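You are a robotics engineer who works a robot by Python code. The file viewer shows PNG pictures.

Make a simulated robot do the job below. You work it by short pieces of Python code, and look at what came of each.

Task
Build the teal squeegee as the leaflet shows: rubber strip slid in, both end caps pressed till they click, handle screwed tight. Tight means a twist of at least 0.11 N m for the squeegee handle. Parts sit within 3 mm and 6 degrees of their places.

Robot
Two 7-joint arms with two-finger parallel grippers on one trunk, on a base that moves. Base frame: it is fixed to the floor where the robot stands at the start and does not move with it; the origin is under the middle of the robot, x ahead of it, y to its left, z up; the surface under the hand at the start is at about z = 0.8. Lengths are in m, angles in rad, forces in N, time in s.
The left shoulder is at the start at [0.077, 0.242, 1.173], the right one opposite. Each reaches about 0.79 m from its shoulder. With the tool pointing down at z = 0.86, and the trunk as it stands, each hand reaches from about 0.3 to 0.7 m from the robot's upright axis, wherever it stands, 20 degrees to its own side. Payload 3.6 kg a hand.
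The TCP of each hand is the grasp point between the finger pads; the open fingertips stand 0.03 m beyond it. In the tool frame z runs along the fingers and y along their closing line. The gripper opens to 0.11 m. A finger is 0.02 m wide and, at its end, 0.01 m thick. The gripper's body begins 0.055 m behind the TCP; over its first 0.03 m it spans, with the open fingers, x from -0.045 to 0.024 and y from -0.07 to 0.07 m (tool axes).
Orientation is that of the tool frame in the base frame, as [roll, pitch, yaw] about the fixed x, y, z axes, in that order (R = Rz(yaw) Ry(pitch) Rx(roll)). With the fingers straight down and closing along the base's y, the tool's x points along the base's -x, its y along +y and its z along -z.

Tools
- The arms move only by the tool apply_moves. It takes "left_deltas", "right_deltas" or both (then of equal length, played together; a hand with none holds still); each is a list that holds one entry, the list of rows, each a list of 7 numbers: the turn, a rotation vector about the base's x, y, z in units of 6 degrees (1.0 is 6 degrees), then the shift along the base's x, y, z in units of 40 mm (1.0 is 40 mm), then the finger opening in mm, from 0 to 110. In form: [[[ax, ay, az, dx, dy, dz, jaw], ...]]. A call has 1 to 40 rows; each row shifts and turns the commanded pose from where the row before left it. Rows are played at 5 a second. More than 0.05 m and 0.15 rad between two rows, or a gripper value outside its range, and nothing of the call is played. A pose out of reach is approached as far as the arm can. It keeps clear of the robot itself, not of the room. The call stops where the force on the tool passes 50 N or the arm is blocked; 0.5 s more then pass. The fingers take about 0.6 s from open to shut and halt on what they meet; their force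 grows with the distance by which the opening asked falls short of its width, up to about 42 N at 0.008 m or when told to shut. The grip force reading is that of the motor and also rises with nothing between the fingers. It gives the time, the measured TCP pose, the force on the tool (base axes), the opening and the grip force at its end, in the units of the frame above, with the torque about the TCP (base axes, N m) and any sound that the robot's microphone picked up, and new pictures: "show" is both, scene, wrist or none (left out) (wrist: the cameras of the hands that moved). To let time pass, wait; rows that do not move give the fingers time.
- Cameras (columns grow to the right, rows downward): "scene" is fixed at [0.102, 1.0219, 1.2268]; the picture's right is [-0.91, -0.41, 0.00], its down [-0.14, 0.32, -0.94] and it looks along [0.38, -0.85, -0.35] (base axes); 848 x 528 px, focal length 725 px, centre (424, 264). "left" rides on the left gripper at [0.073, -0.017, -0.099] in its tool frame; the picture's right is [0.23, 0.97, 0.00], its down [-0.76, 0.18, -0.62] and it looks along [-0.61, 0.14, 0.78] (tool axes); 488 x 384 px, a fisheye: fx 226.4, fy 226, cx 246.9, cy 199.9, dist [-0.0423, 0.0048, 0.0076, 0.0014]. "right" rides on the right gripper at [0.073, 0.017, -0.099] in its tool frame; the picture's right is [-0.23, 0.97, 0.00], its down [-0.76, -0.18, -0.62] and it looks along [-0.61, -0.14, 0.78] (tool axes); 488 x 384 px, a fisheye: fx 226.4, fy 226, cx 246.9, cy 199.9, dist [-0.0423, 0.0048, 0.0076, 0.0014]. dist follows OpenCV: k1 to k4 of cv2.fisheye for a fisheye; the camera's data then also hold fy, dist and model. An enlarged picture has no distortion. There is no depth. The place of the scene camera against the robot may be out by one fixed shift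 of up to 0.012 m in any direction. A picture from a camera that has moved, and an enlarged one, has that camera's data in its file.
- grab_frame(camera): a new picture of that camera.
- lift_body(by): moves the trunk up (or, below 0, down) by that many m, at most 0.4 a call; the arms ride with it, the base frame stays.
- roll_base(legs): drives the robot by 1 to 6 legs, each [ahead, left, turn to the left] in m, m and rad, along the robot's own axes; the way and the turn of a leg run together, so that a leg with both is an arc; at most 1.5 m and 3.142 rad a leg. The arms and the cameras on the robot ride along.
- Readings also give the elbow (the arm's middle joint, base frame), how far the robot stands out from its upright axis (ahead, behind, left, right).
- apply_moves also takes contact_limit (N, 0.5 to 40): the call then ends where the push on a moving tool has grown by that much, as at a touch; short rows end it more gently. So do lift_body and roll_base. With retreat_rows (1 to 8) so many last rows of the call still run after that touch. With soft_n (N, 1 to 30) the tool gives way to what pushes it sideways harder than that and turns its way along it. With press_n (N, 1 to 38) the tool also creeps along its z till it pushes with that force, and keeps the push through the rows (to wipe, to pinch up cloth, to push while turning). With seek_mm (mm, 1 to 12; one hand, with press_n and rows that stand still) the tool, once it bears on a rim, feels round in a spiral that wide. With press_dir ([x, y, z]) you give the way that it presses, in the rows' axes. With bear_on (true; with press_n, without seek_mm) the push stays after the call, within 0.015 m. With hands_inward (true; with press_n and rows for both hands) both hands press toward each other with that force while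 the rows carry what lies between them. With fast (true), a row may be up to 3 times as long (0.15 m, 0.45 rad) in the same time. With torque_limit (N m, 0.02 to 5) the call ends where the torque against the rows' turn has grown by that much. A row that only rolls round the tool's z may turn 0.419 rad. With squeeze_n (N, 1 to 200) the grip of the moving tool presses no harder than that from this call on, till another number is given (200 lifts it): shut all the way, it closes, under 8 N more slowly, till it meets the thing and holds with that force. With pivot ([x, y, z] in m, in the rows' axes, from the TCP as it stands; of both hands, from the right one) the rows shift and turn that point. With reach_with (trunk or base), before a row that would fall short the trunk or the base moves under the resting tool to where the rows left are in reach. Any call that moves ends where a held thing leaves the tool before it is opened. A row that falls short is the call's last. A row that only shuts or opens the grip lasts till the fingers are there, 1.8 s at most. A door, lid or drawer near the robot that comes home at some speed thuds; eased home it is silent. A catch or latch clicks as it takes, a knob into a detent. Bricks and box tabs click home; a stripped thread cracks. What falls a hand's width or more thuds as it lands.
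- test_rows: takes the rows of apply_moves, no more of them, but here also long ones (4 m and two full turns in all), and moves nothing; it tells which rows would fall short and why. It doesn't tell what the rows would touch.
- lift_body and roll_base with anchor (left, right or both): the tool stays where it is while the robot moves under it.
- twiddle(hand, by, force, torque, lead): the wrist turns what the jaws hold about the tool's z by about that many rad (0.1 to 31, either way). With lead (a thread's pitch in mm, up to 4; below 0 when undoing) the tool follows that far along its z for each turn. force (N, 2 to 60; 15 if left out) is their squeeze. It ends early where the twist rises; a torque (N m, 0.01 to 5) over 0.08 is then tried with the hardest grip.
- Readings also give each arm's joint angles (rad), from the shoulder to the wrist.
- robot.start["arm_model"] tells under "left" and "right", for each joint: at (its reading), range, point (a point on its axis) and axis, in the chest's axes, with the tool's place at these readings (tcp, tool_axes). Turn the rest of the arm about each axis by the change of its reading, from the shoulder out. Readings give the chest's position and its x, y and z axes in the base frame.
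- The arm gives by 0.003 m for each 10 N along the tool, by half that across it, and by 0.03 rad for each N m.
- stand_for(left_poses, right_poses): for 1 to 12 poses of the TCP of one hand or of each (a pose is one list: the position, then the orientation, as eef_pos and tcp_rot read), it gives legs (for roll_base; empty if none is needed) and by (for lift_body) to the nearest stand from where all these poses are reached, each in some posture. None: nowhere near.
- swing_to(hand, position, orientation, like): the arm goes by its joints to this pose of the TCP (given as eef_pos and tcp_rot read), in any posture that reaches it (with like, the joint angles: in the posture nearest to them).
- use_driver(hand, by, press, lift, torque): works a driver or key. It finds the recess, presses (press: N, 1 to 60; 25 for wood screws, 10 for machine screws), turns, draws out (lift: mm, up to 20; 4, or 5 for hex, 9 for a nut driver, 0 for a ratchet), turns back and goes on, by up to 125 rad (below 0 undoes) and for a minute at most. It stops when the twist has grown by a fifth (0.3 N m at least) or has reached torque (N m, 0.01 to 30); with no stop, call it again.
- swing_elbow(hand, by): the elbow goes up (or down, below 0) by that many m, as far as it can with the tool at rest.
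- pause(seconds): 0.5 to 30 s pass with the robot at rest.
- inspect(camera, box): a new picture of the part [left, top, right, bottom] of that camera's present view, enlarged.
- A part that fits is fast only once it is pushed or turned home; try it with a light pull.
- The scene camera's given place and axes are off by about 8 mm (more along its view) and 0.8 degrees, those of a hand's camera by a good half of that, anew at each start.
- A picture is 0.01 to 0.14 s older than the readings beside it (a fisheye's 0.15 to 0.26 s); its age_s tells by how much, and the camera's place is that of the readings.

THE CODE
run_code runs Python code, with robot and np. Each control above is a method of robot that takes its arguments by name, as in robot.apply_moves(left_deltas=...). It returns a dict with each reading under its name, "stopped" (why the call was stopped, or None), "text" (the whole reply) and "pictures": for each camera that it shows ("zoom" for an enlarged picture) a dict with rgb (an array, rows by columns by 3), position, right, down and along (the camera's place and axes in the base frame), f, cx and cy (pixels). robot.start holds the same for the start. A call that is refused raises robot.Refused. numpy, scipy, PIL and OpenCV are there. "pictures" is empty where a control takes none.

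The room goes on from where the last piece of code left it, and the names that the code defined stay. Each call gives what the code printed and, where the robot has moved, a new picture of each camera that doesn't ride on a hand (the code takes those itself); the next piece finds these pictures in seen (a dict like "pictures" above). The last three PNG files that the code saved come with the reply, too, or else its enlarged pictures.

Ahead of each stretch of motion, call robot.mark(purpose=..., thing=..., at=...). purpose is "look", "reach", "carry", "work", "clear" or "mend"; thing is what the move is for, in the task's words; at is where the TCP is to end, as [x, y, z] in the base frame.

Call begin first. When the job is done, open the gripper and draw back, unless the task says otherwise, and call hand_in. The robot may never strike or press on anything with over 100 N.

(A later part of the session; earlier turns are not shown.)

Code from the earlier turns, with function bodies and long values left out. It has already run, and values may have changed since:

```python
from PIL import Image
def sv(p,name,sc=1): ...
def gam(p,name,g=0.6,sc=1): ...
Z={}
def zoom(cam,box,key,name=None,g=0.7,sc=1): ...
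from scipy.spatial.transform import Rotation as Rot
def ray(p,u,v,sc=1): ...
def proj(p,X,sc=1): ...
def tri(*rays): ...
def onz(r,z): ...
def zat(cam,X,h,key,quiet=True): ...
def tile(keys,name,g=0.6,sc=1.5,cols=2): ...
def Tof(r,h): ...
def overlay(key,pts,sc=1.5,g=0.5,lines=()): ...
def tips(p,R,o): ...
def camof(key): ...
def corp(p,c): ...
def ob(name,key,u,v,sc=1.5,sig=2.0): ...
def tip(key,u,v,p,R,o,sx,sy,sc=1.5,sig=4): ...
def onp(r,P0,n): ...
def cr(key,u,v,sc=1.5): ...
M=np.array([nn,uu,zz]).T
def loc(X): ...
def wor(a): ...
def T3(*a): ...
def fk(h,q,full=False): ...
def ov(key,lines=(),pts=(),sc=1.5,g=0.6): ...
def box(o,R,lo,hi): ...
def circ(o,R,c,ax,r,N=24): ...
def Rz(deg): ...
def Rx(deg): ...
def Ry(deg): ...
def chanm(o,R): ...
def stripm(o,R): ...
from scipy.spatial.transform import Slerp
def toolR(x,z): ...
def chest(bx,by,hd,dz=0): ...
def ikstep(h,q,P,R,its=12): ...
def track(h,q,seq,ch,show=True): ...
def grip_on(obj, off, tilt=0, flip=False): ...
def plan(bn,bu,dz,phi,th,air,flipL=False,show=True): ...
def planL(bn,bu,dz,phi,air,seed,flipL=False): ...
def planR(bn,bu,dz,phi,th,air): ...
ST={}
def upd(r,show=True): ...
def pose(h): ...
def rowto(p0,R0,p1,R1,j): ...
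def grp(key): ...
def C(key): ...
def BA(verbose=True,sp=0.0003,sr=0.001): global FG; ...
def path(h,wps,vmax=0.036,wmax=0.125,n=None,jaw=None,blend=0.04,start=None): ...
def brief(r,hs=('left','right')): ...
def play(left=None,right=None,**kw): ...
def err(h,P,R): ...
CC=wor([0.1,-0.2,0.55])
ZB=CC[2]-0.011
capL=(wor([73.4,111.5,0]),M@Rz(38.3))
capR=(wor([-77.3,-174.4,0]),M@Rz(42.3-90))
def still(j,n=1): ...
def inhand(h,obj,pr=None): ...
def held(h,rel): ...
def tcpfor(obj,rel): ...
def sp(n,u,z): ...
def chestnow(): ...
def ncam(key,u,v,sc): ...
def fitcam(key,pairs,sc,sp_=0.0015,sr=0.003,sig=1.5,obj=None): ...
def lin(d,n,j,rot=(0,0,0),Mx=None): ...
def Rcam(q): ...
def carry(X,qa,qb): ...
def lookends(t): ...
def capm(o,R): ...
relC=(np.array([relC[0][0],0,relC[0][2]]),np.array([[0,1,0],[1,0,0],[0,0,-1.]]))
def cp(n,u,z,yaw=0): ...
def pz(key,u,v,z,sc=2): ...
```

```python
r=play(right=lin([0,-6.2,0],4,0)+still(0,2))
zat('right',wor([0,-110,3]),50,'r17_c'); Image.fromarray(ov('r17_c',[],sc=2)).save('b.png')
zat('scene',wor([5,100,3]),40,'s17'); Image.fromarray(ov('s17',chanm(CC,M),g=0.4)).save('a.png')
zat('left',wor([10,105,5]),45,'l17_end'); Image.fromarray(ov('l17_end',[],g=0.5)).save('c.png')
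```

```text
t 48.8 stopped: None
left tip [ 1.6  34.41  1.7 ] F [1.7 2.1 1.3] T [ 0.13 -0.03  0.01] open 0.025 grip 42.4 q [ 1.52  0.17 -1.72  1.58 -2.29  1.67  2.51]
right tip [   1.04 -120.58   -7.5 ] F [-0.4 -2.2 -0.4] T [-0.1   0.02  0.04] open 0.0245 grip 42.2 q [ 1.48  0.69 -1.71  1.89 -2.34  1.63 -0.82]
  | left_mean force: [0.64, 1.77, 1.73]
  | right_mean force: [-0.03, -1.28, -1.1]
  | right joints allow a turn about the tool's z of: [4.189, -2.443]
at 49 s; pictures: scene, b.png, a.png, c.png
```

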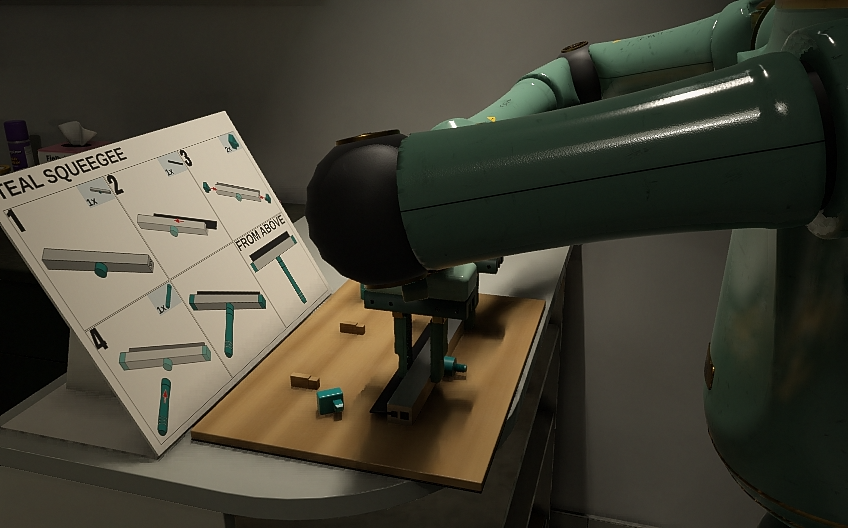

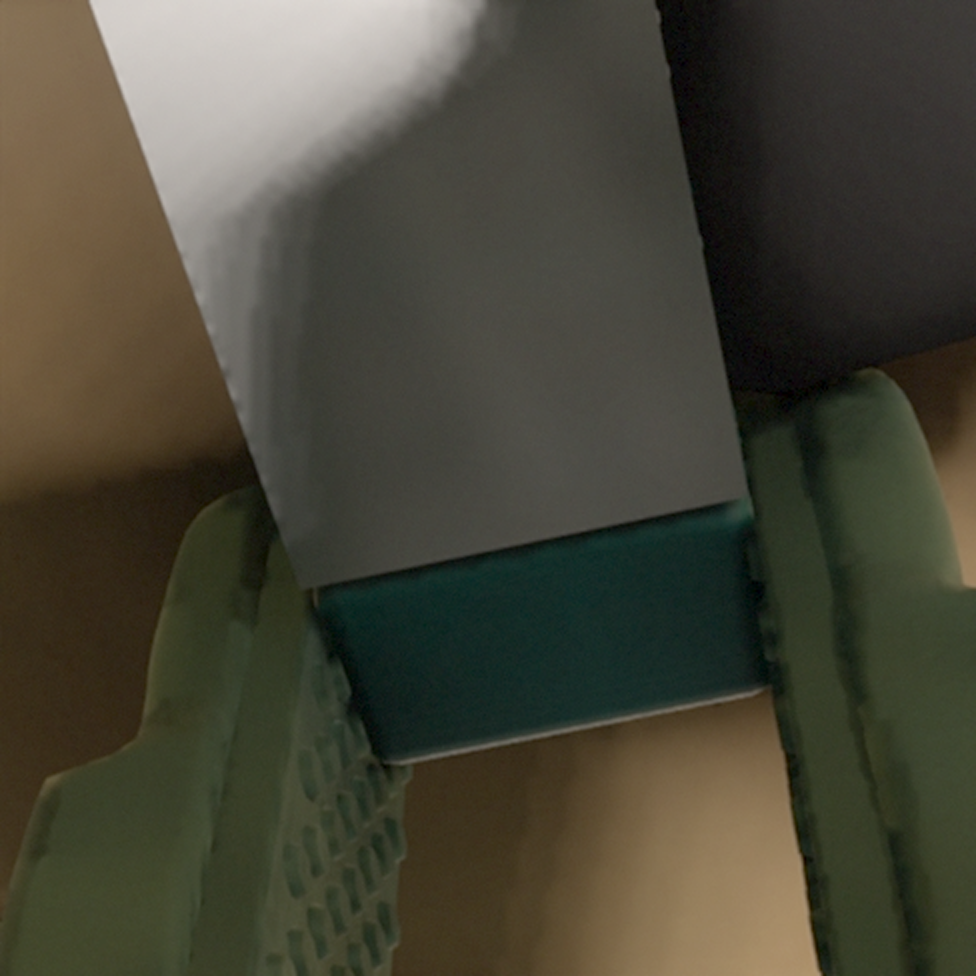

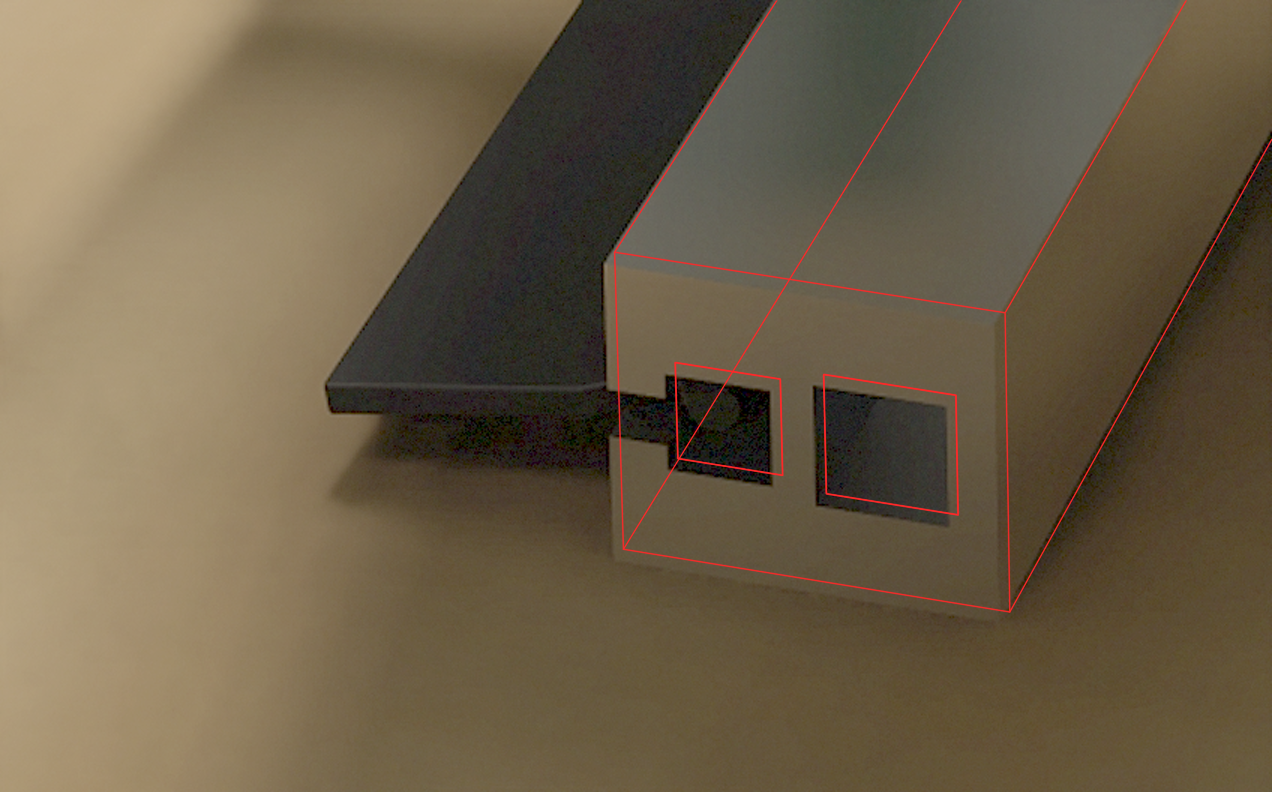

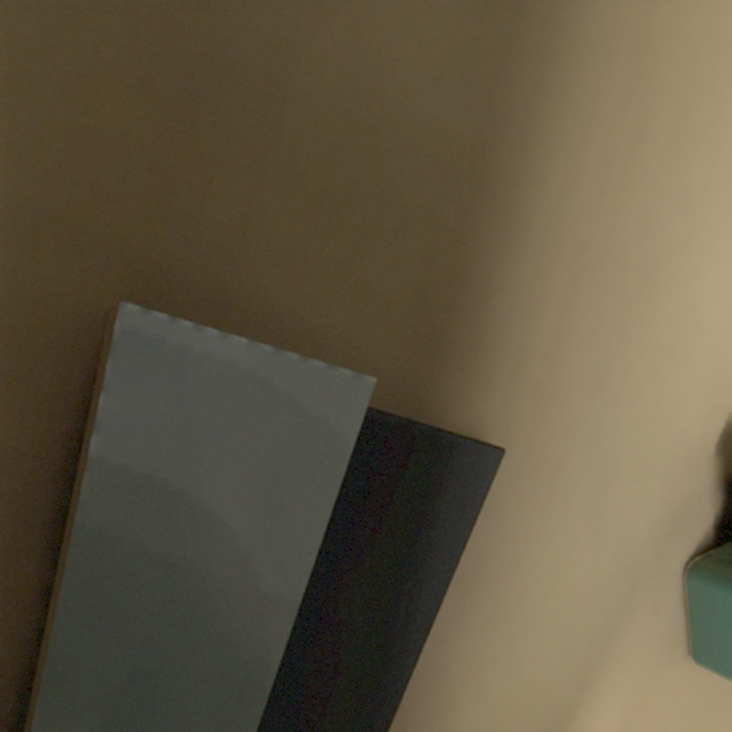

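```python
r=play(right=lin([0,-3.6,0],3,0)+still(0,2))
zat('right',wor([0,-110,3]),50,'r18_c'); Image.fromarray(ov('r18_c',[],sc=1.5)).save('b.png')
zat('scene',wor([5,100,3]),40,'s18'); Image.fromarray(ov('s18',chanm(CC,M),g=0.4)).save('a.png')
```

```text
t 49.9 stopped: None
left tip [ 0.47 33.33  1.7 ] F [ 1.3 -5.8  0.1] T [0.09 0.04 0.15] open 0.025 grip 42.2 q [ 1.52  0.17 -1.71  1.58 -2.29  1.67  2.52]
right tip [   0.43 -121.15   -5.  ] F [-0.9  5.3 -1.7] T [-0.33 -0.05 -0.02] open 0.0245 grip 41.5 q [ 1.49  0.7  -1.7   1.89 -2.33  1.62 -0.83]
  | left_mean force: [1.43, -3.45, 0.87]
  | right_mean force: [-1.2, 4.28, -1.6]
  | right joints allow a turn about the tool's z of: [4.189, -2.443]
at 50 s; pictures: scene, b.png, a.png
```

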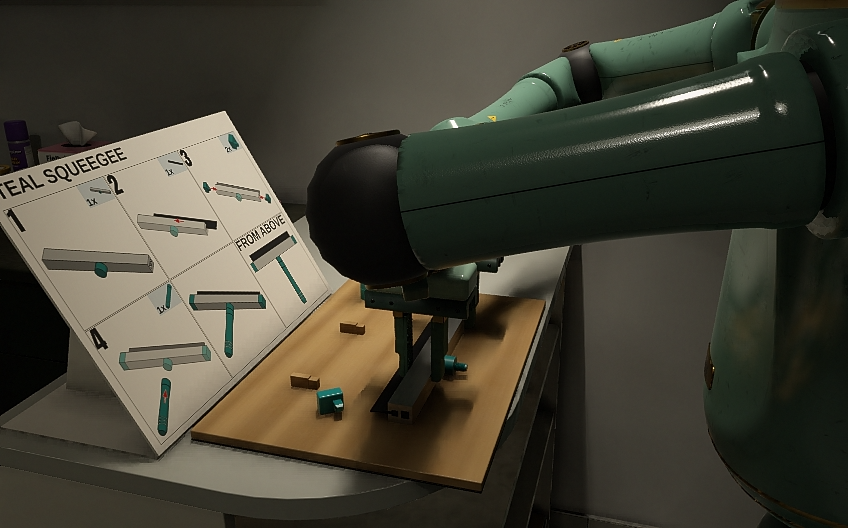

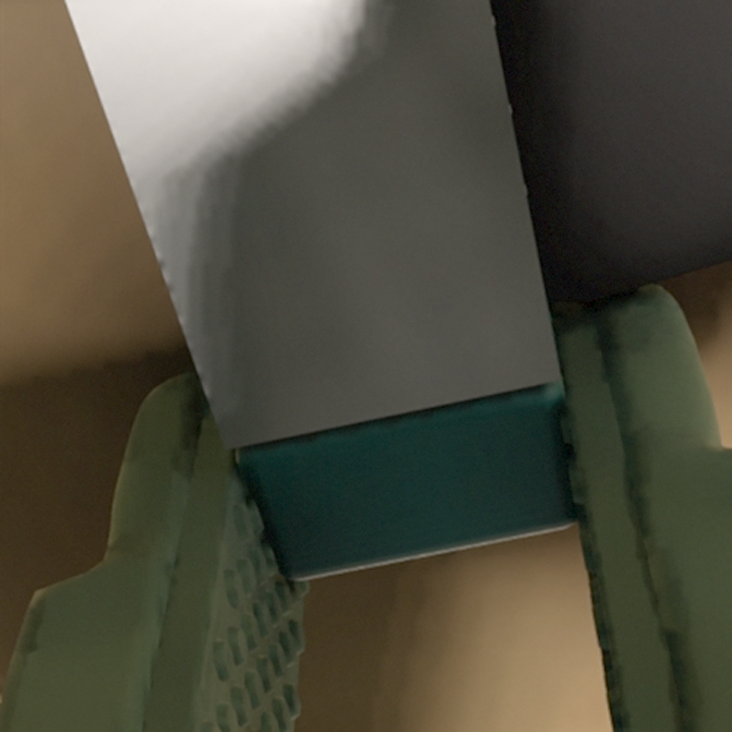

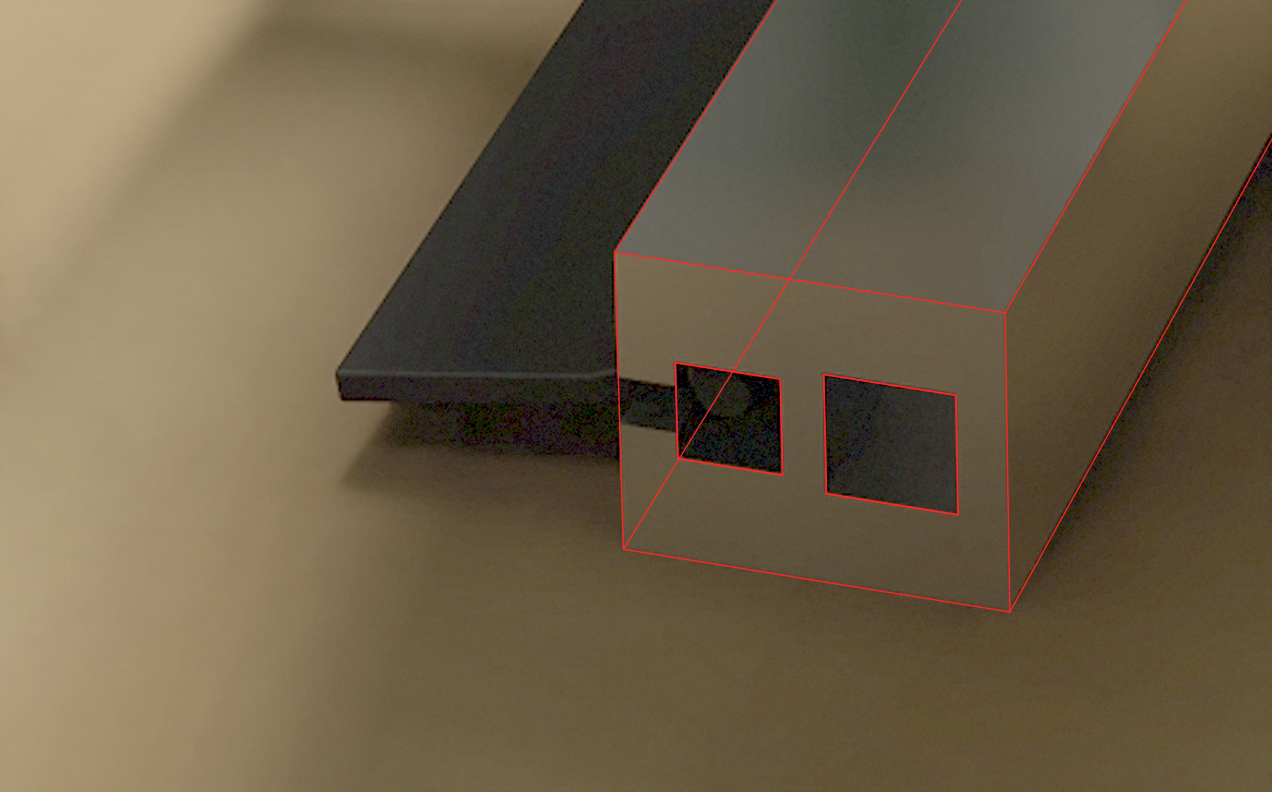

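```python
pl_,Rl_=pose('left'); relCh=inhand('left',(CC,M)); print(relCh)
relCh=(np.array([-0.0335,0,0.0325]),np.array([[0,1,0],[1,0,0],[0,0,-1.]]))
def chp(pos,s,yaw=90): return tcpfor((wor(pos),M@Rz(yaw*s)@Ry(90*s)),relCh)
air=np.array([50,240,150.]); Rair=M@Rz(90)@Ry(90)
wl=[chp([0,3,40],0)]+[chp(np.array([0,3,40])*(1-s)+air*s+np.array([0,0,45])*np.sin(np.pi*s),s) for s in(0.25,0.5,0.75,1)]
rowsL=path('left',wl,blend=0.03,vmax=0.03,wmax=0.11); print(len(rowsL))
Pg,Rg=grip_on(capL,[0,-12.5,-7]); Ph=Pg+[0,0,0.024]
p,R=pose('right')
rel_=lin([0,1.2,0],1,40)
n=len(rowsL)
rowsR=path('right',[(p+M@[0,-0.008,0.05],R,42),(Pg+M@[0,-0.02,0.06],Rg,42),(Ph,Rg,42)],blend=0.03,n=n,vmax=0.03)
for q in rowsR: q[6]=42
def sim(h,rows):
    p,R=pose(h); out=[]
    for q in rows:
        p=p+np.array(q[3:6])*0.04; R=Rot.from_rotvec(np.array(q[:3])*np.radians(6)).as_matrix()@R; out.append((p,R))
    return out
def cloud(lo,hi,st=10):
    g=[np.linspace(a,b,max(2,int((b-a)/st)+1)) for a,b in zip(lo,hi)]; return np.array(np.meshgrid(*g)).reshape(3,-1).T/1000
HANDC={h:np.vstack([cloud((-10,-35,-55),(10,35,30)),cloud((-45,-70,-115),(24,70,-55)),cloud((-42,-42,-230),(42,42,-115)),cloud((40,s*17-15,-132),(99,s*17+15,-88))]) for h,s in(('left',-1),('right',1))}
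CHC=np.vstack([cloud((-13,-123,-11),(33,110,11)),cloud((-43,-11,-11),(-13,11,11))])
from scipy.spatial import cKDTree
def gap(a,b):
    A=a[0]+HANDC['left']@a[1].T; o=a[0]+a[1]@relCh[0]; Cc=o+CHC@(a[1]@relCh[1]).T; t=cKDTree(b[0]+HANDC['right']@b[1].T)
    return round(t.query(A)[0].min()*1000),round(t.query(Cc)[0].min()*1000),round((Cc[:,2].min()-ZB)*1000)
print([gap(a,b) for a,b in zip(sim('left',rowsL),sim('right',rowsR))])
print(robot.test_rows(left_deltas=[rowsL],right_deltas=[rowsR])['text'])
capend=(wor(air)+Rair@[0,0.11,0],Rair@Rx(180))
Pi,Ri=grip_on(capend,[0,-12.5,-7])
print(robot.test_rows(left_deltas=[rowsL+still(0,2)],right_deltas=[rowsR+[rowto(Ph,Rg,wor([-40,100,110]),Rg,26),rowto(wor([-40,100,110]),Rg,Pi,Ri,26)]])['text'])
```

```text
(array([-0.0333, -0.0004,  0.0318]), array([[ 0.0012,  1.    , -0.002 ],
       [ 1.    , -0.0012, -0.0026],
       [-0.0026, -0.002 , -1.    ]]))
24
[(12, 2, 9), (17, 5, 27), (26, 4, 44), (35, 11, 53), (40, 17, 62), (40, 19, 72), (36, 18, 81), (32, 14, 89), (34, 5, 95), (38, 5, 101), (42, 3, 107), (48, 2, 114), (49, 6, 119), (47, 5, 121), (45, 8, 122), (43, 7, 124), (42, 7, 127), (40, 5, 129), (39, 3, 129), (39, 9, 127), (40, 15, 127), (43, 21, 127), (45, 27, 128), (47, 30, 128)]
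every row is in reach
every row is in reach
at 50 s; pictures: scene
```

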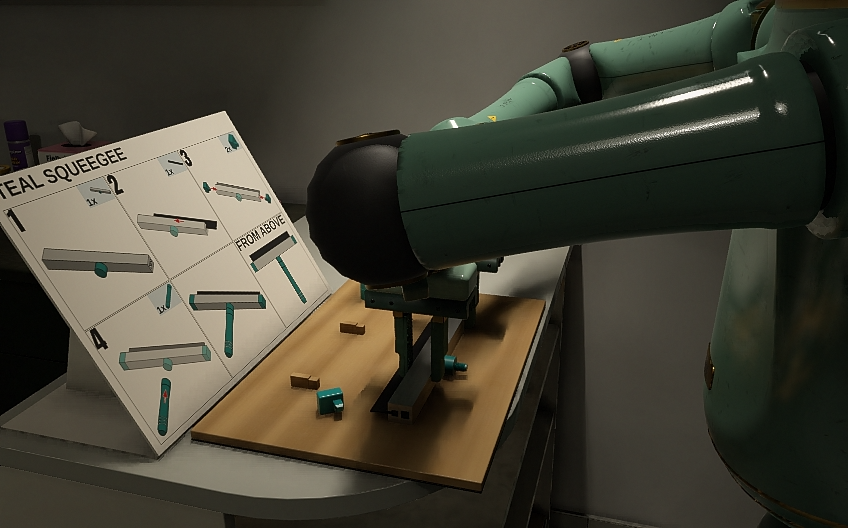

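```python
air=np.array([50,260,160.])
a0=np.array([0,12,35.])
wl=[chp(a0,0)]+[chp(a0*(1-s)+air*s+np.array([0,45,45])*np.sin(np.pi*s),s) for s in(0.25,0.5,0.75,1)]
rowsL=path('left',wl,blend=0.03,vmax=0.032,wmax=0.12); print(len(rowsL))
p,R=pose('right'); p1=p+M@[0,0.0012,0]; p2=p+M@[0,-0.03,0.04]
rA=lin([0,1.2,0],1,42)+still(42,1)+path('right',[(p2,R)],n=4,start=(p1,R))
rB=path('right',[(Pg+M@[0,-0.03,0.055],Rg,42),(Ph,Rg,42)],blend=0.03,n=16,vmax=0.03,start=(p2,R))
for q in rA+rB: q[6]=42
n=len(rowsL)+2
rowsR=rA+still(42,n-16)+rB; rowsL2=still(0,len(rA))+rowsL+still(0,2)
print([gap(a,b) for a,b in zip(sim('left',rowsL2),sim('right',rowsR))])
print(len(rowsR),robot.test_rows(left_deltas=[rowsL2],right_deltas=[rowsR])['text'])
capend=(wor(air)+Rair@[0,0.11,0],Rair@Rx(180))
Pi,Ri=grip_on(capend,[0,-12.5,-7])
print(robot.test_rows(left_deltas=[rowsL2+still(0,2)],right_deltas=[rowsR+[rowto(Ph,Rg,wor([-40,100,110]),Rg,26),rowto(wor([-40,100,110]),Rg,Pi,Ri,26)]])['text'])
track('left',ST['left_joint angles'],[('l',*w) for w in wl],chestnow())
track('right',ST['right_joint angles'],[('capL',Pg,Rg),('mid',wor([-40,100,110]),Rg),('ins',Pi,Ri)],chestnow())
```

```text
22
[(9, 6, -1), (9, 6, -1), (15, 4, -1), (25, 5, -1), (35, 21, -1), (41, 30, -1), (44, 26, 9), (53, 31, 27), (70, 47, 43), (89, 66, 53), (106, 64, 64), (121, 55, 75), (138, 61, 86), (158, 77, 93), (173, 87, 100), (181, 94, 108), (185, 99, 116), (179, 104, 122), (170, 108, 125), (160, 111, 127), (151, 112, 131), (143, 111, 134), (133, 104, 136), (122, 96, 135), (111, 89, 135), (102, 84, 136), (92, 76, 137), (80, 65, 138), (71, 55, 138), (66, 50, 138)]
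30 every row is in reach
every row is in reach
left l          err   0.0 margin 0.48 [ 1.61  0.21 -1.71  1.66 -2.22  1.7   2.52] elbow [-58. 325. 305.]
left l          err   0.0 margin 0.49 [ 1.65  0.5  -1.59  1.59 -1.85  1.88  2.44] elbow [-80. 411. 323.]
left l          err   0.0 margin 0.56 [ 1.59  0.77 -1.5   1.48 -1.52  1.94  2.43] elbow [-124.  483.  314.]
left l          err   0.0 margin 0.49 [ 1.39  1.   -1.4   1.47 -1.09  1.75  2.51] elbow [-182.  534.  288.]
left l          err   0.0 margin 0.50 [ 1.11  1.17 -1.35  1.55 -0.49  1.41  2.36] elbow [-241.  563.  266.]
right capL       err   0.0 margin 0.29 [ 1.58 -0.11 -1.82  0.99 -2.02  1.53 -1.57] elbow [ -66. -135.  293.]
right mid        err   0.0 margin 0.32 [ 1.8   0.05 -1.79  1.68 -2.01  1.61 -1.1 ] elbow [ -56. -182.  361.]
right ins        err   0.0 margin 0.47 [ 0.79  0.15 -1.15  1.77 -1.76  0.48  0.65] elbow [-175. -217.  101.]
at 50 s; pictures: scene
```

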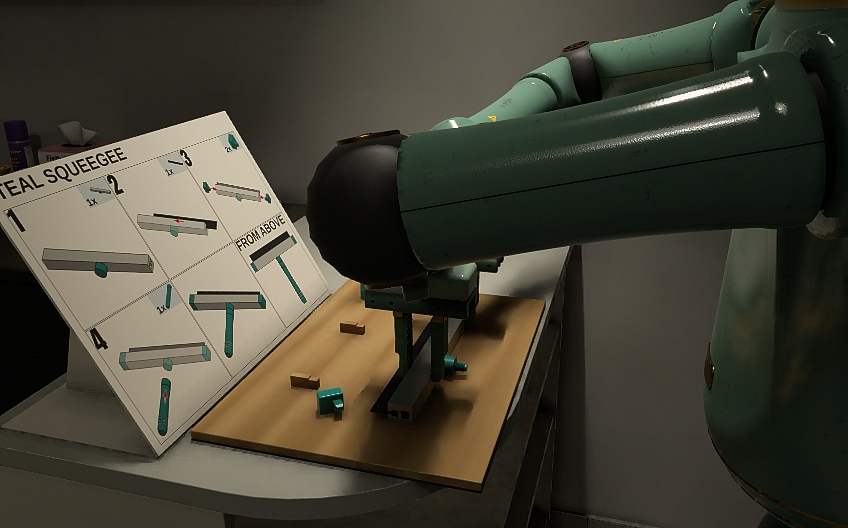

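```python
robot.mark(purpose='clear',thing='end cap',at=p2.tolist())
r=play(right=rA)
robot.mark(purpose='carry',thing='squeegee channel',at=wl[-1][0].tolist())
r=play(left=rowsL2[len(rA):],right=rowsR[len(rA):]); err('left',*wl[-1]); err('right',Ph,Rg)
p,R=pose('right')
zat('right',capL[0]+[0,0,0.01],50,'r19_c'); Image.fromarray(ov('r19_c',capm(*capL),tips(p,R,0.043),sc=2)).save('a.png')
o,Rc_=held('left',relCh); zoom('left',[248,9,338,99],'l19_end',None); 
Z['l19_full']=robot.grab_frame(camera='left')['pictures']['left']; gam(Z['l19_full'],'b.png',0.7,2)
Image.fromarray(ov('l19_end',chanm(o,Rc_),sc=2)).save('c.png')
```

```text
t 51.7 stopped: None
left tip [ 0.47 34.96  1.5 ] F [ 1.  -0.3  0.5] T [ 0.22 -0.01  0.03] open 0.025 grip 41.7 q [ 1.52  0.17 -1.72  1.58 -2.29  1.67  2.51]
right tip [   2.91 -151.94   35.5 ] F [-0.2  0.  -0.2] T [-0.01  0.02 -0.01] open 0.0418 grip 0.0 q [ 1.58  0.81 -1.69  1.96 -2.27  1.68 -0.91]
  | right joints allow a turn about the tool's z of: [4.363, -2.269]
t 57.1 stopped: None
left tip [ 16.32 263.76 159.89] F [ 0.2  0.1 -0.6] T [0.05 0.02 0.02] open 0.025 grip 42.1 q [ 0.83  1.11 -0.95  1.55 -0.7   1.45  2.49]
right tip [82.01 98.9  16.8 ] F [0.9 0.4 0.5] T [-0.02 -0.01 -0.01] open 0.0418 grip 0.0 q [ 1.59 -0.08 -1.75  1.03 -2.09  1.62 -1.6 ]
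  | left joints allow a turn about the tool's z of: [5.76, -0.524]
  | right joints allow a turn about the tool's z of: [4.887, -1.396]
left err mm [-0.1   1.26 -0.1 ] deg [ 0.01  0.23 -0.16]
right err mm [ 1.08 -2.84 -0.2 ] deg [0.11 0.42 0.31]
l19_end 2.65 times; it has an f, cx and cy of its own (488, 488, 3) {'position': array([0.2937, 0.738 , 1.001 ]), 'right': array([-0.2296, -0.0296, -0.9729]), 'down': array([ 0.6734,  0.7169, -0.1808]), 'along': array([ 0.7028, -0.6965, -0.1447]), 'f': 600.2, 'cx': 56.9, 'cy': 777.8, 'age_s': 0.19}
at 57 s; pictures: scene, a.png, b.png, c.png
```

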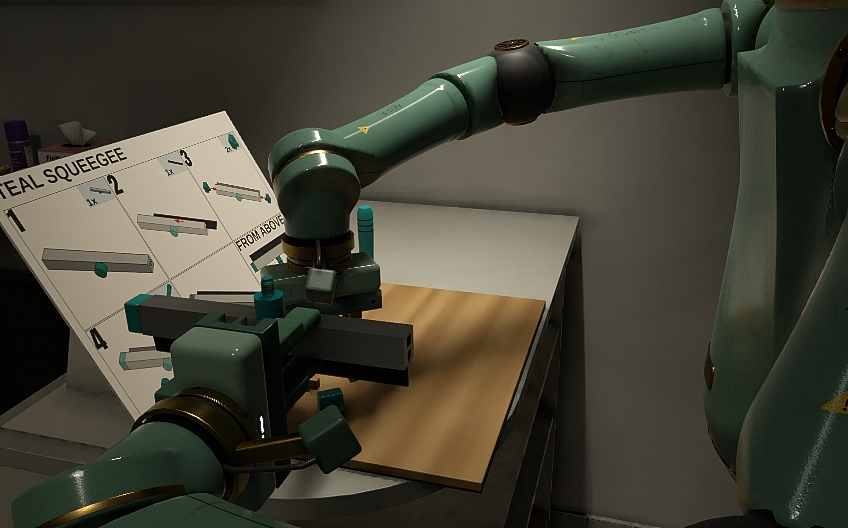

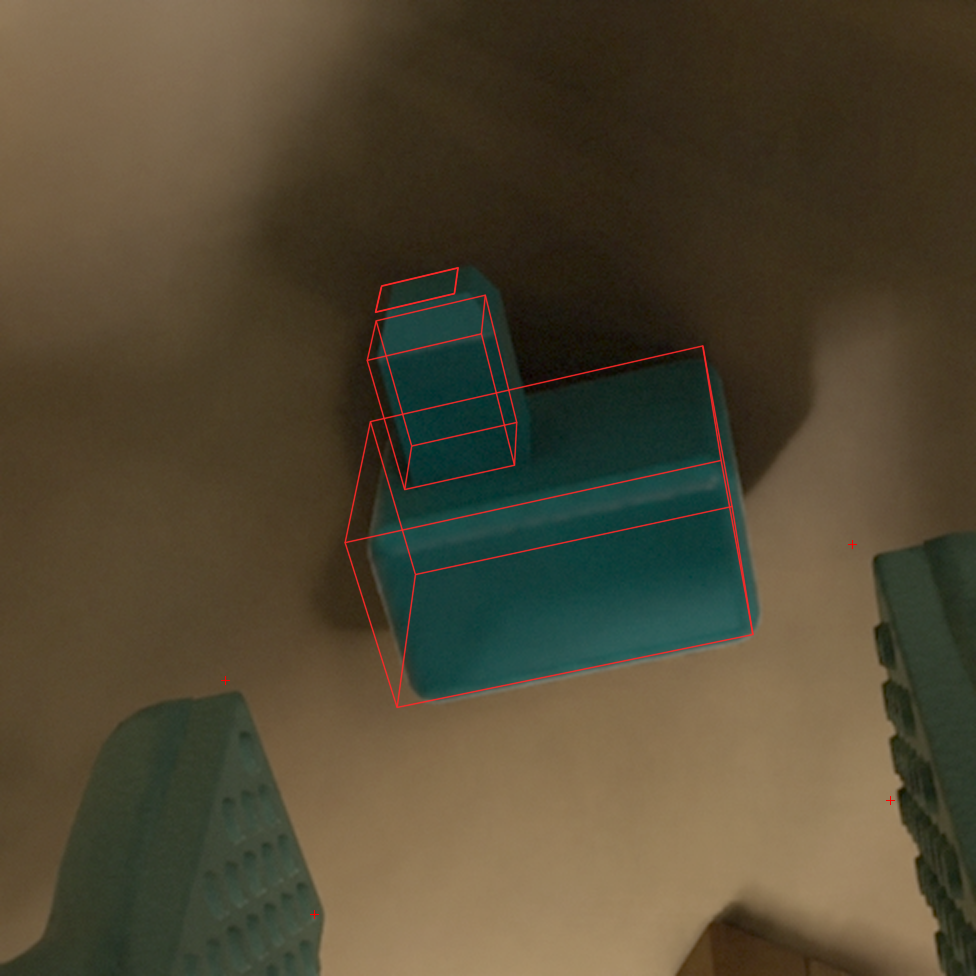

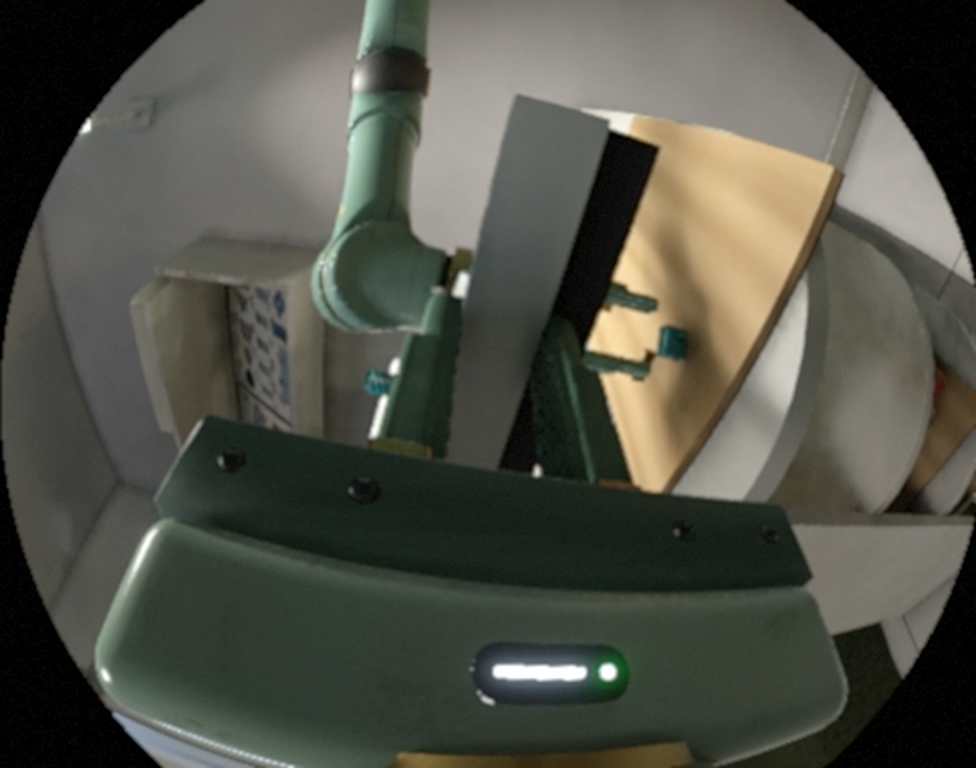

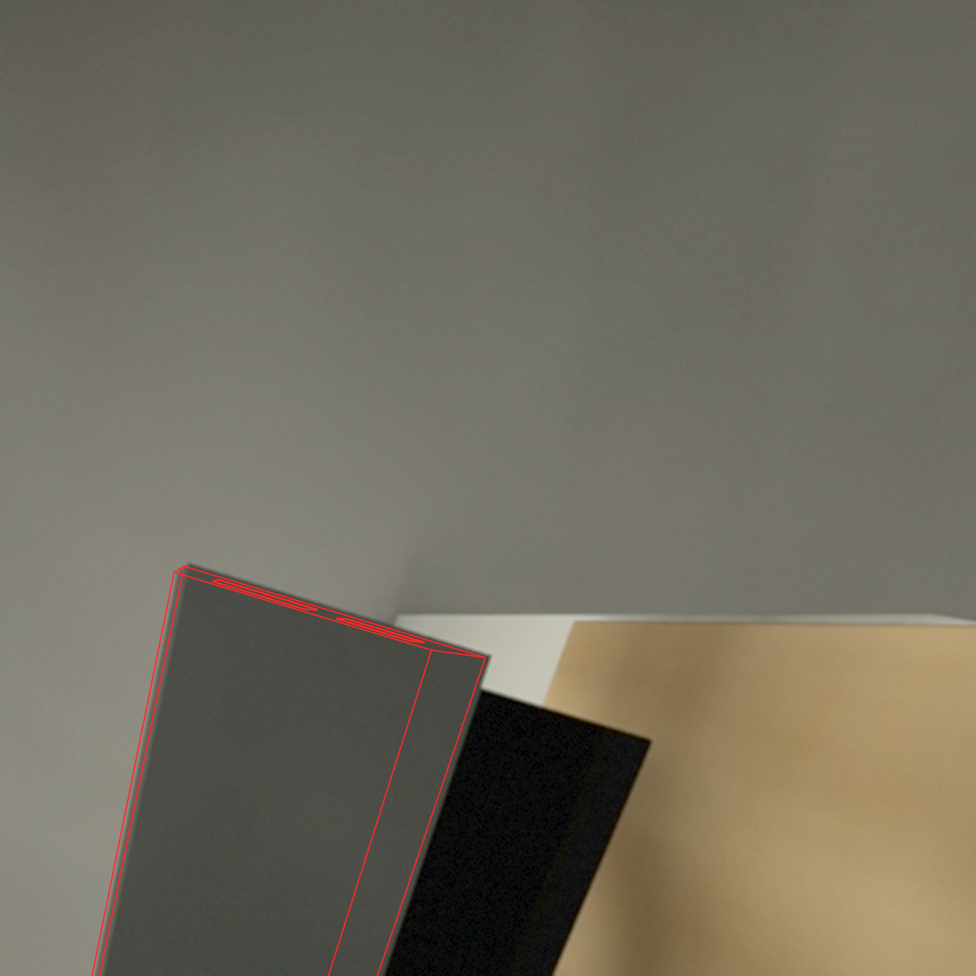

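```python
robot.mark(purpose='reach',thing='end cap',at=Pg.tolist())
r=play(right=lin([-0.2,1.8,-9],1,42,Mx=capL[1])+lin([0,0.6,-10.5],1,38,Mx=capL[1])+lin([0,0,-4.0],1,35,Mx=capL[1]))
r=play(right=still(0,1))
p,R=pose('right')
zat('right',capL[0],45,'r20_c'); Image.fromarray(ov('r20_c',[],sc=2,g=0.45)).save('a.png')
zat('scene',capL[0]+[0,0,0.005],45,'s20'); Image.fromarray(ov('s20',capm(*capL),tips(p,R,0.027),g=.45)).save('b.png')
pr20=(p,R)
o,Rc_=held('left',relCh)
zat('scene',o+Rc_@[0,0.10,0],70,'s20_e'); Image.fromarray(ov('s20_e',chanm(o,Rc_),g=.45)).save('c.png')
```

```text
t 58.3 stopped: None
left tip [ 16.05 263.99 159.99] F [ 0.2  0.4 -2.2] T [0.08 0.07 0.  ] open 0.025 grip 42.0 q [ 0.83  1.12 -0.95  1.55 -0.7   1.45  2.49]
right tip [81.24 99.21 -7.8 ] F [-0.1  0.2 -0.2] T [-0.    0.04 -0.02] open 0.0348 grip 0.2 q [ 1.54 -0.1  -1.76  1.   -2.1   1.58 -1.6 ]
  | right joints allow a turn about the tool's z of: [4.887, -1.396]
t 59.0 stopped: None
left tip [ 16.15 263.98 159.89] F [-0.9 -0.7 -1.9] T [0.04 0.07 0.04] open 0.025 grip 42.3 q [ 0.83  1.12 -0.95  1.55 -0.7   1.45  2.49]
right tip [81.64 99.33 -8.  ] F [-0.3 -0.3  0.6] T [ 0.02 -0.    0.01] open 0.0246 grip 41.9 q [ 1.54 -0.09 -1.76  1.01 -2.1   1.57 -1.58]
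  | left_mean force: [-0.06, 0.08, -1.41]
  | right_mean force: [-0.25, 0.21, 0.0]
  | right joints allow a turn about the tool's z of: [4.887, -1.396]
at 59 s; pictures: scene, a.png, b.png, c.png
```

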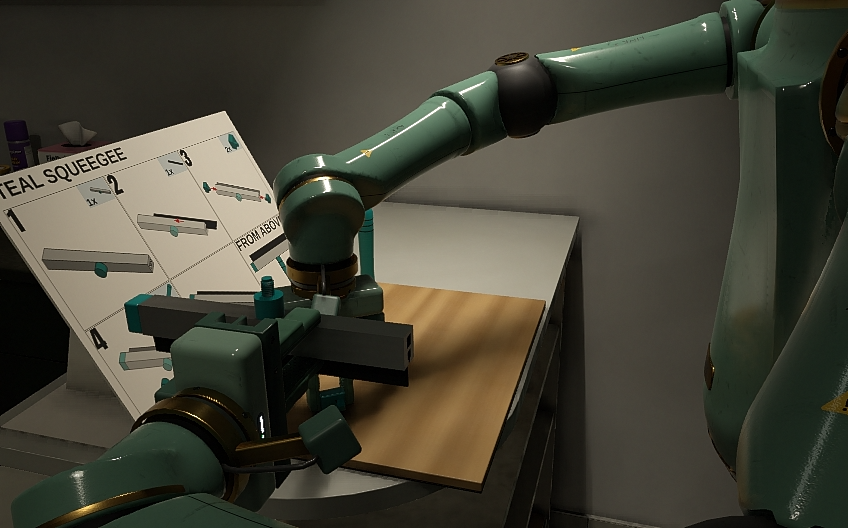

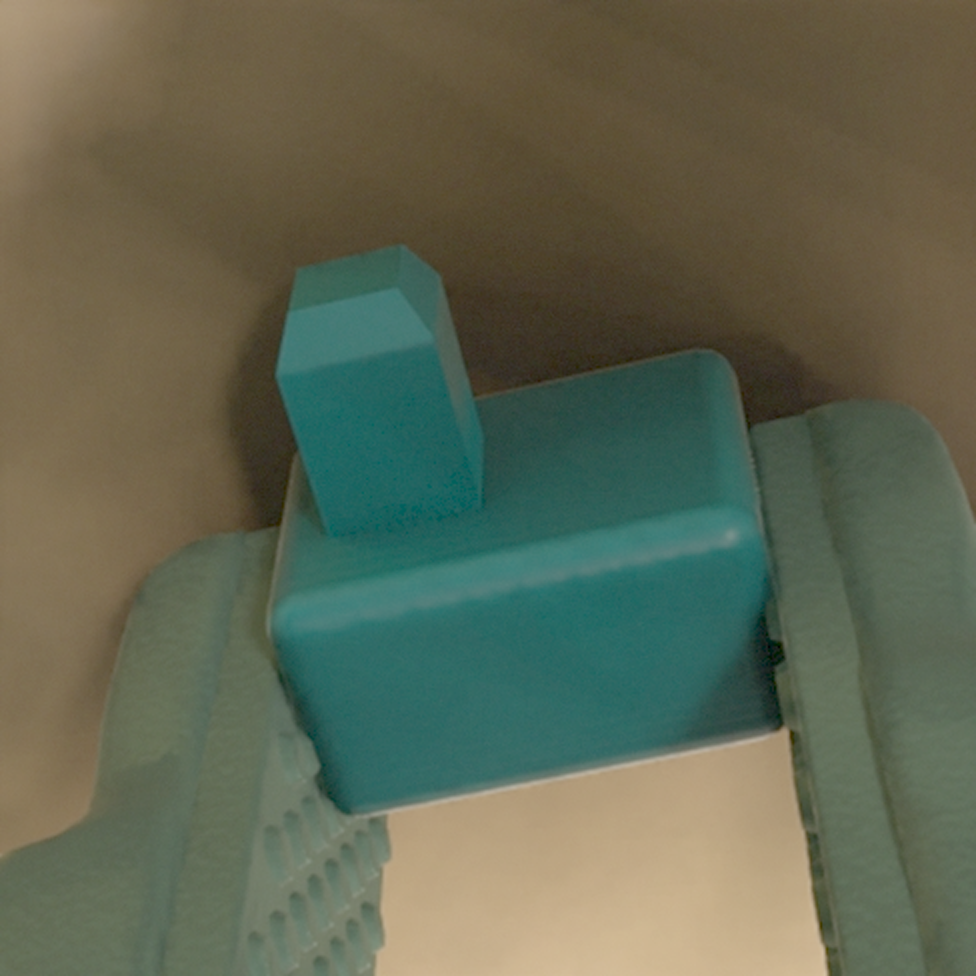

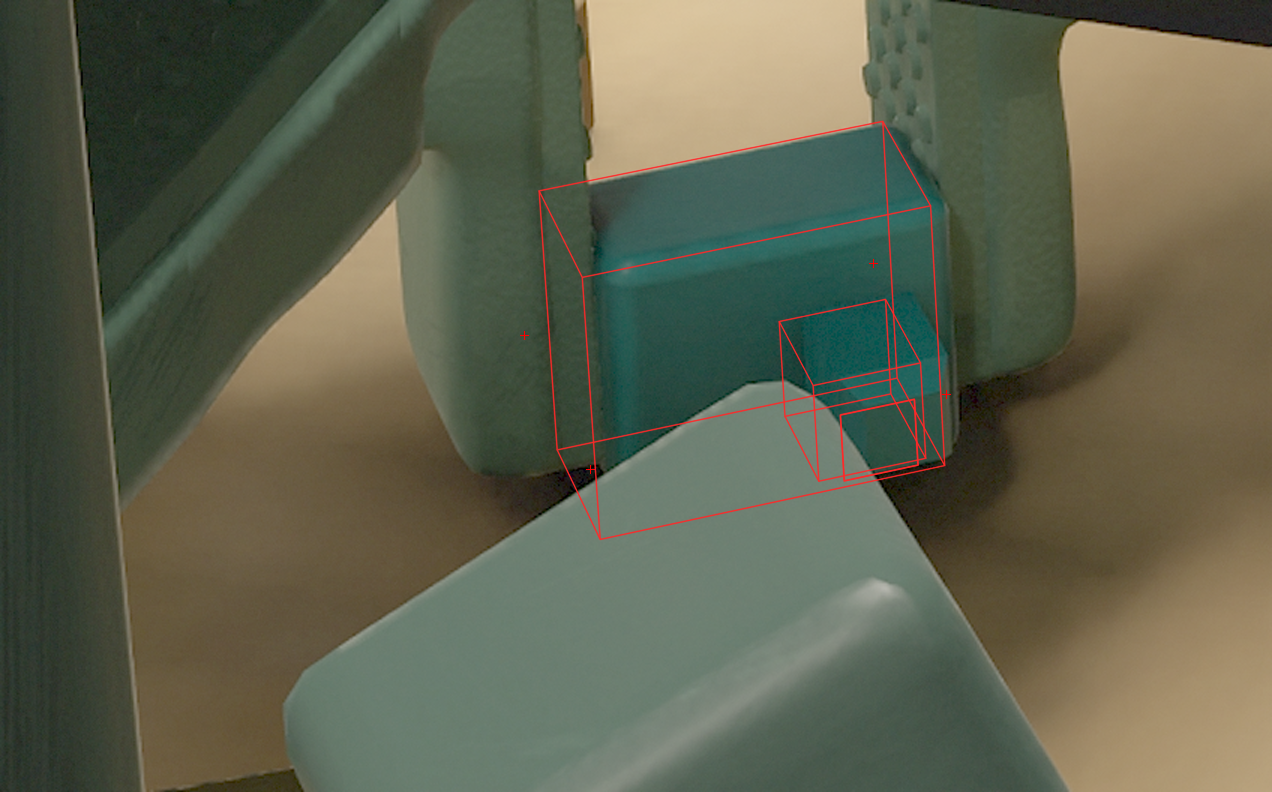

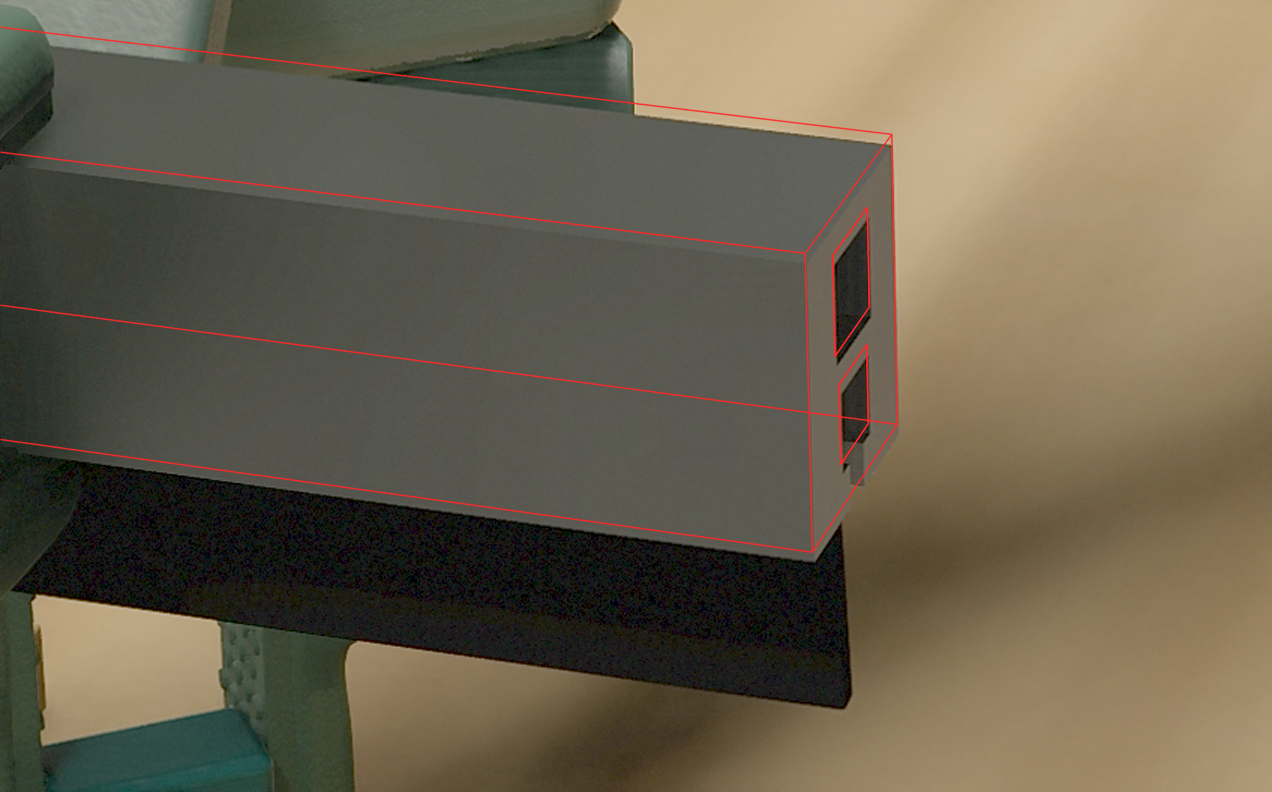

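```python
relC=(np.array([0.0142,0,0.0225]),relC[1])
o,Rc_=held('left',relCh); o=o+np.array([0,0,-0.0008])
def cpl(back): return tcpfor((o+Rc_@[0,0.11+back/1000,0],Rc_@Rx(180)),relC)
Pi,Ri=cpl(24)
p,R=pose('right')
sl=Slerp([0,1],Rot.from_matrix([R,Ri])); print(np.degrees(Rot.from_matrix(Ri@R.T).magnitude()))
wr=[(p+M@[-0.008,-0.005,0.035],R),(wor([-45,125,115]),sl(0.5).as_matrix()),(Pi+M@[-0.018,-0.035,0],Ri),(Pi,Ri)]
rowsR=path('right',wr,blend=0.03,vmax=0.032,wmax=0.125)
a=pose('left')
S_=sim('right',rowsR)
print(len(rowsR),[gap(a,b)[:2]+(round(((b[0]+HANDC['right']@b[1].T)[:,2].min()-ZB)*1000),) for b in S_])
print(robot.test_rows(right_deltas=[rowsR])['text'])
track('right',ST['right_joint angles'],[('r',*w) for w in wr],chestnow())
```

```text
144.50637473261037
25 [(71, 56, 13), (72, 57, 30), (72, 58, 41), (73, 57, 45), (75, 58, 48), (79, 60, 52), (83, 64, 56), (88, 69, 60), (94, 75, 64), (101, 82, 69), (108, 90, 74), (115, 98, 79), (120, 95, 83), (117, 86, 87), (113, 78, 87), (109, 70, 86), (107, 63, 85), (105, 57, 85), (105, 52, 86), (107, 48, 89), (109, 46, 92), (113, 46, 96), (108, 41, 100), (100, 33, 100), (95, 28, 100)]
every row is in reach
right r          err   0.0 margin 0.32 [ 1.65 -0.04 -1.81  1.14 -2.01  1.57 -1.52] elbow [ -59. -154.  316.]
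right r          err   0.0 margin 0.38 [ 1.31  0.27 -1.37  1.52 -1.57  1.42 -0.68] elbow [ -84. -251.  228.]
right r          err   0.0 margin 0.53 [ 0.72  0.28 -1.19  1.99 -1.98  0.45  0.87] elbow [-197. -256.   92.]
right r          err   0.0 margin 0.54 [ 0.79  0.17 -1.22  1.85 -1.92  0.41  0.85] elbow [-177. -223.  100.]
at 59 s; pictures: scene
```

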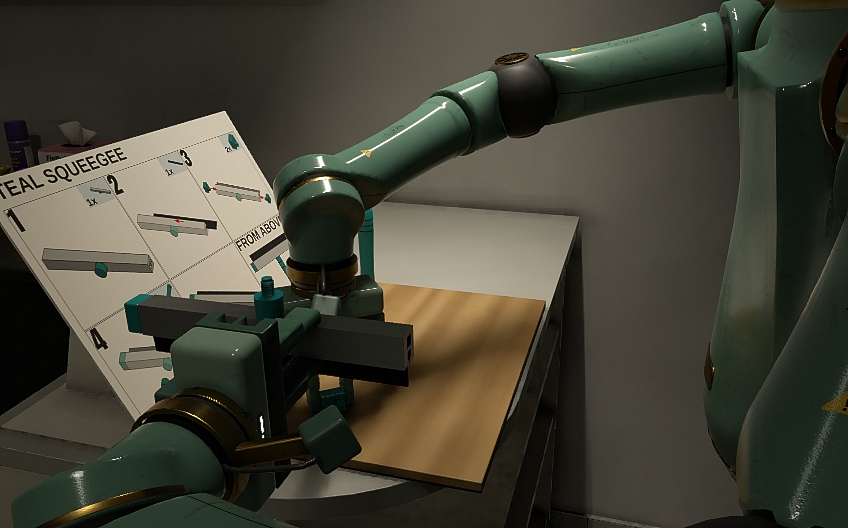

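```python
robot.mark(purpose='carry',thing='end cap',at=Pi.tolist())
r=play(right=rowsR); err('right',Pi,Ri)
def look3(t,back=0.01):
    o,Rc_=held('left',relCh); X=o+Rc_@[0,0.11+back,0]; mm=chanm(o,Rc_)+capm(*held('right',relC))
    zat('scene',X,60,f's{t}'); Image.fromarray(ov(f's{t}',[],g=.45)).save('a.png')
    zat('right',X,55,f'r{t}_c'); Image.fromarray(ov(f'r{t}_c',[],sc=2,g=0.5)).save('b.png')
    zoom('left',[240,0,330,80],f'l{t}_c',None); Image.fromarray(ov(f'l{t}_c',[],sc=2,g=0.5)).save('c.png')
look3(21)
```

```text
t 65.1 stopped: None
left tip [ 15.94 263.91 159.99] F [ 0.7  0.5 -1.8] T [0.01 0.02 0.01] open 0.025 grip 41.7 q [ 0.83  1.11 -0.95  1.55 -0.7   1.45  2.49]
right tip [-98.68 272.1  158.98] F [ 0.4 -0.3 -0.1] T [-0.02 -0.01 -0.04] open 0.0246 grip 42.1 q [ 0.5   0.02 -0.93  1.84 -2.09  0.79  0.55]
  | right joints allow a turn about the tool's z of: [0.873, -5.236]
right err mm [-0.14  2.8  -0.65] deg [ 0.15 -0.11  0.02]
l21_c 2.70 times; it has an f, cx and cy of its own (488, 488, 3) {'position': array([0.2936, 0.7381, 1.001 ]), 'right': array([-0.2297, -0.0294, -0.9729]), 'down': array([ 0.6735,  0.7168, -0.1807]), 'along': array([ 0.7026, -0.6967, -0.1449]), 'f': 611.3, 'cx': 80.5, 'cy': 851.6, 'age_s': 0.181}
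at 65 s; pictures: scene, a.png, b.png, c.png
```

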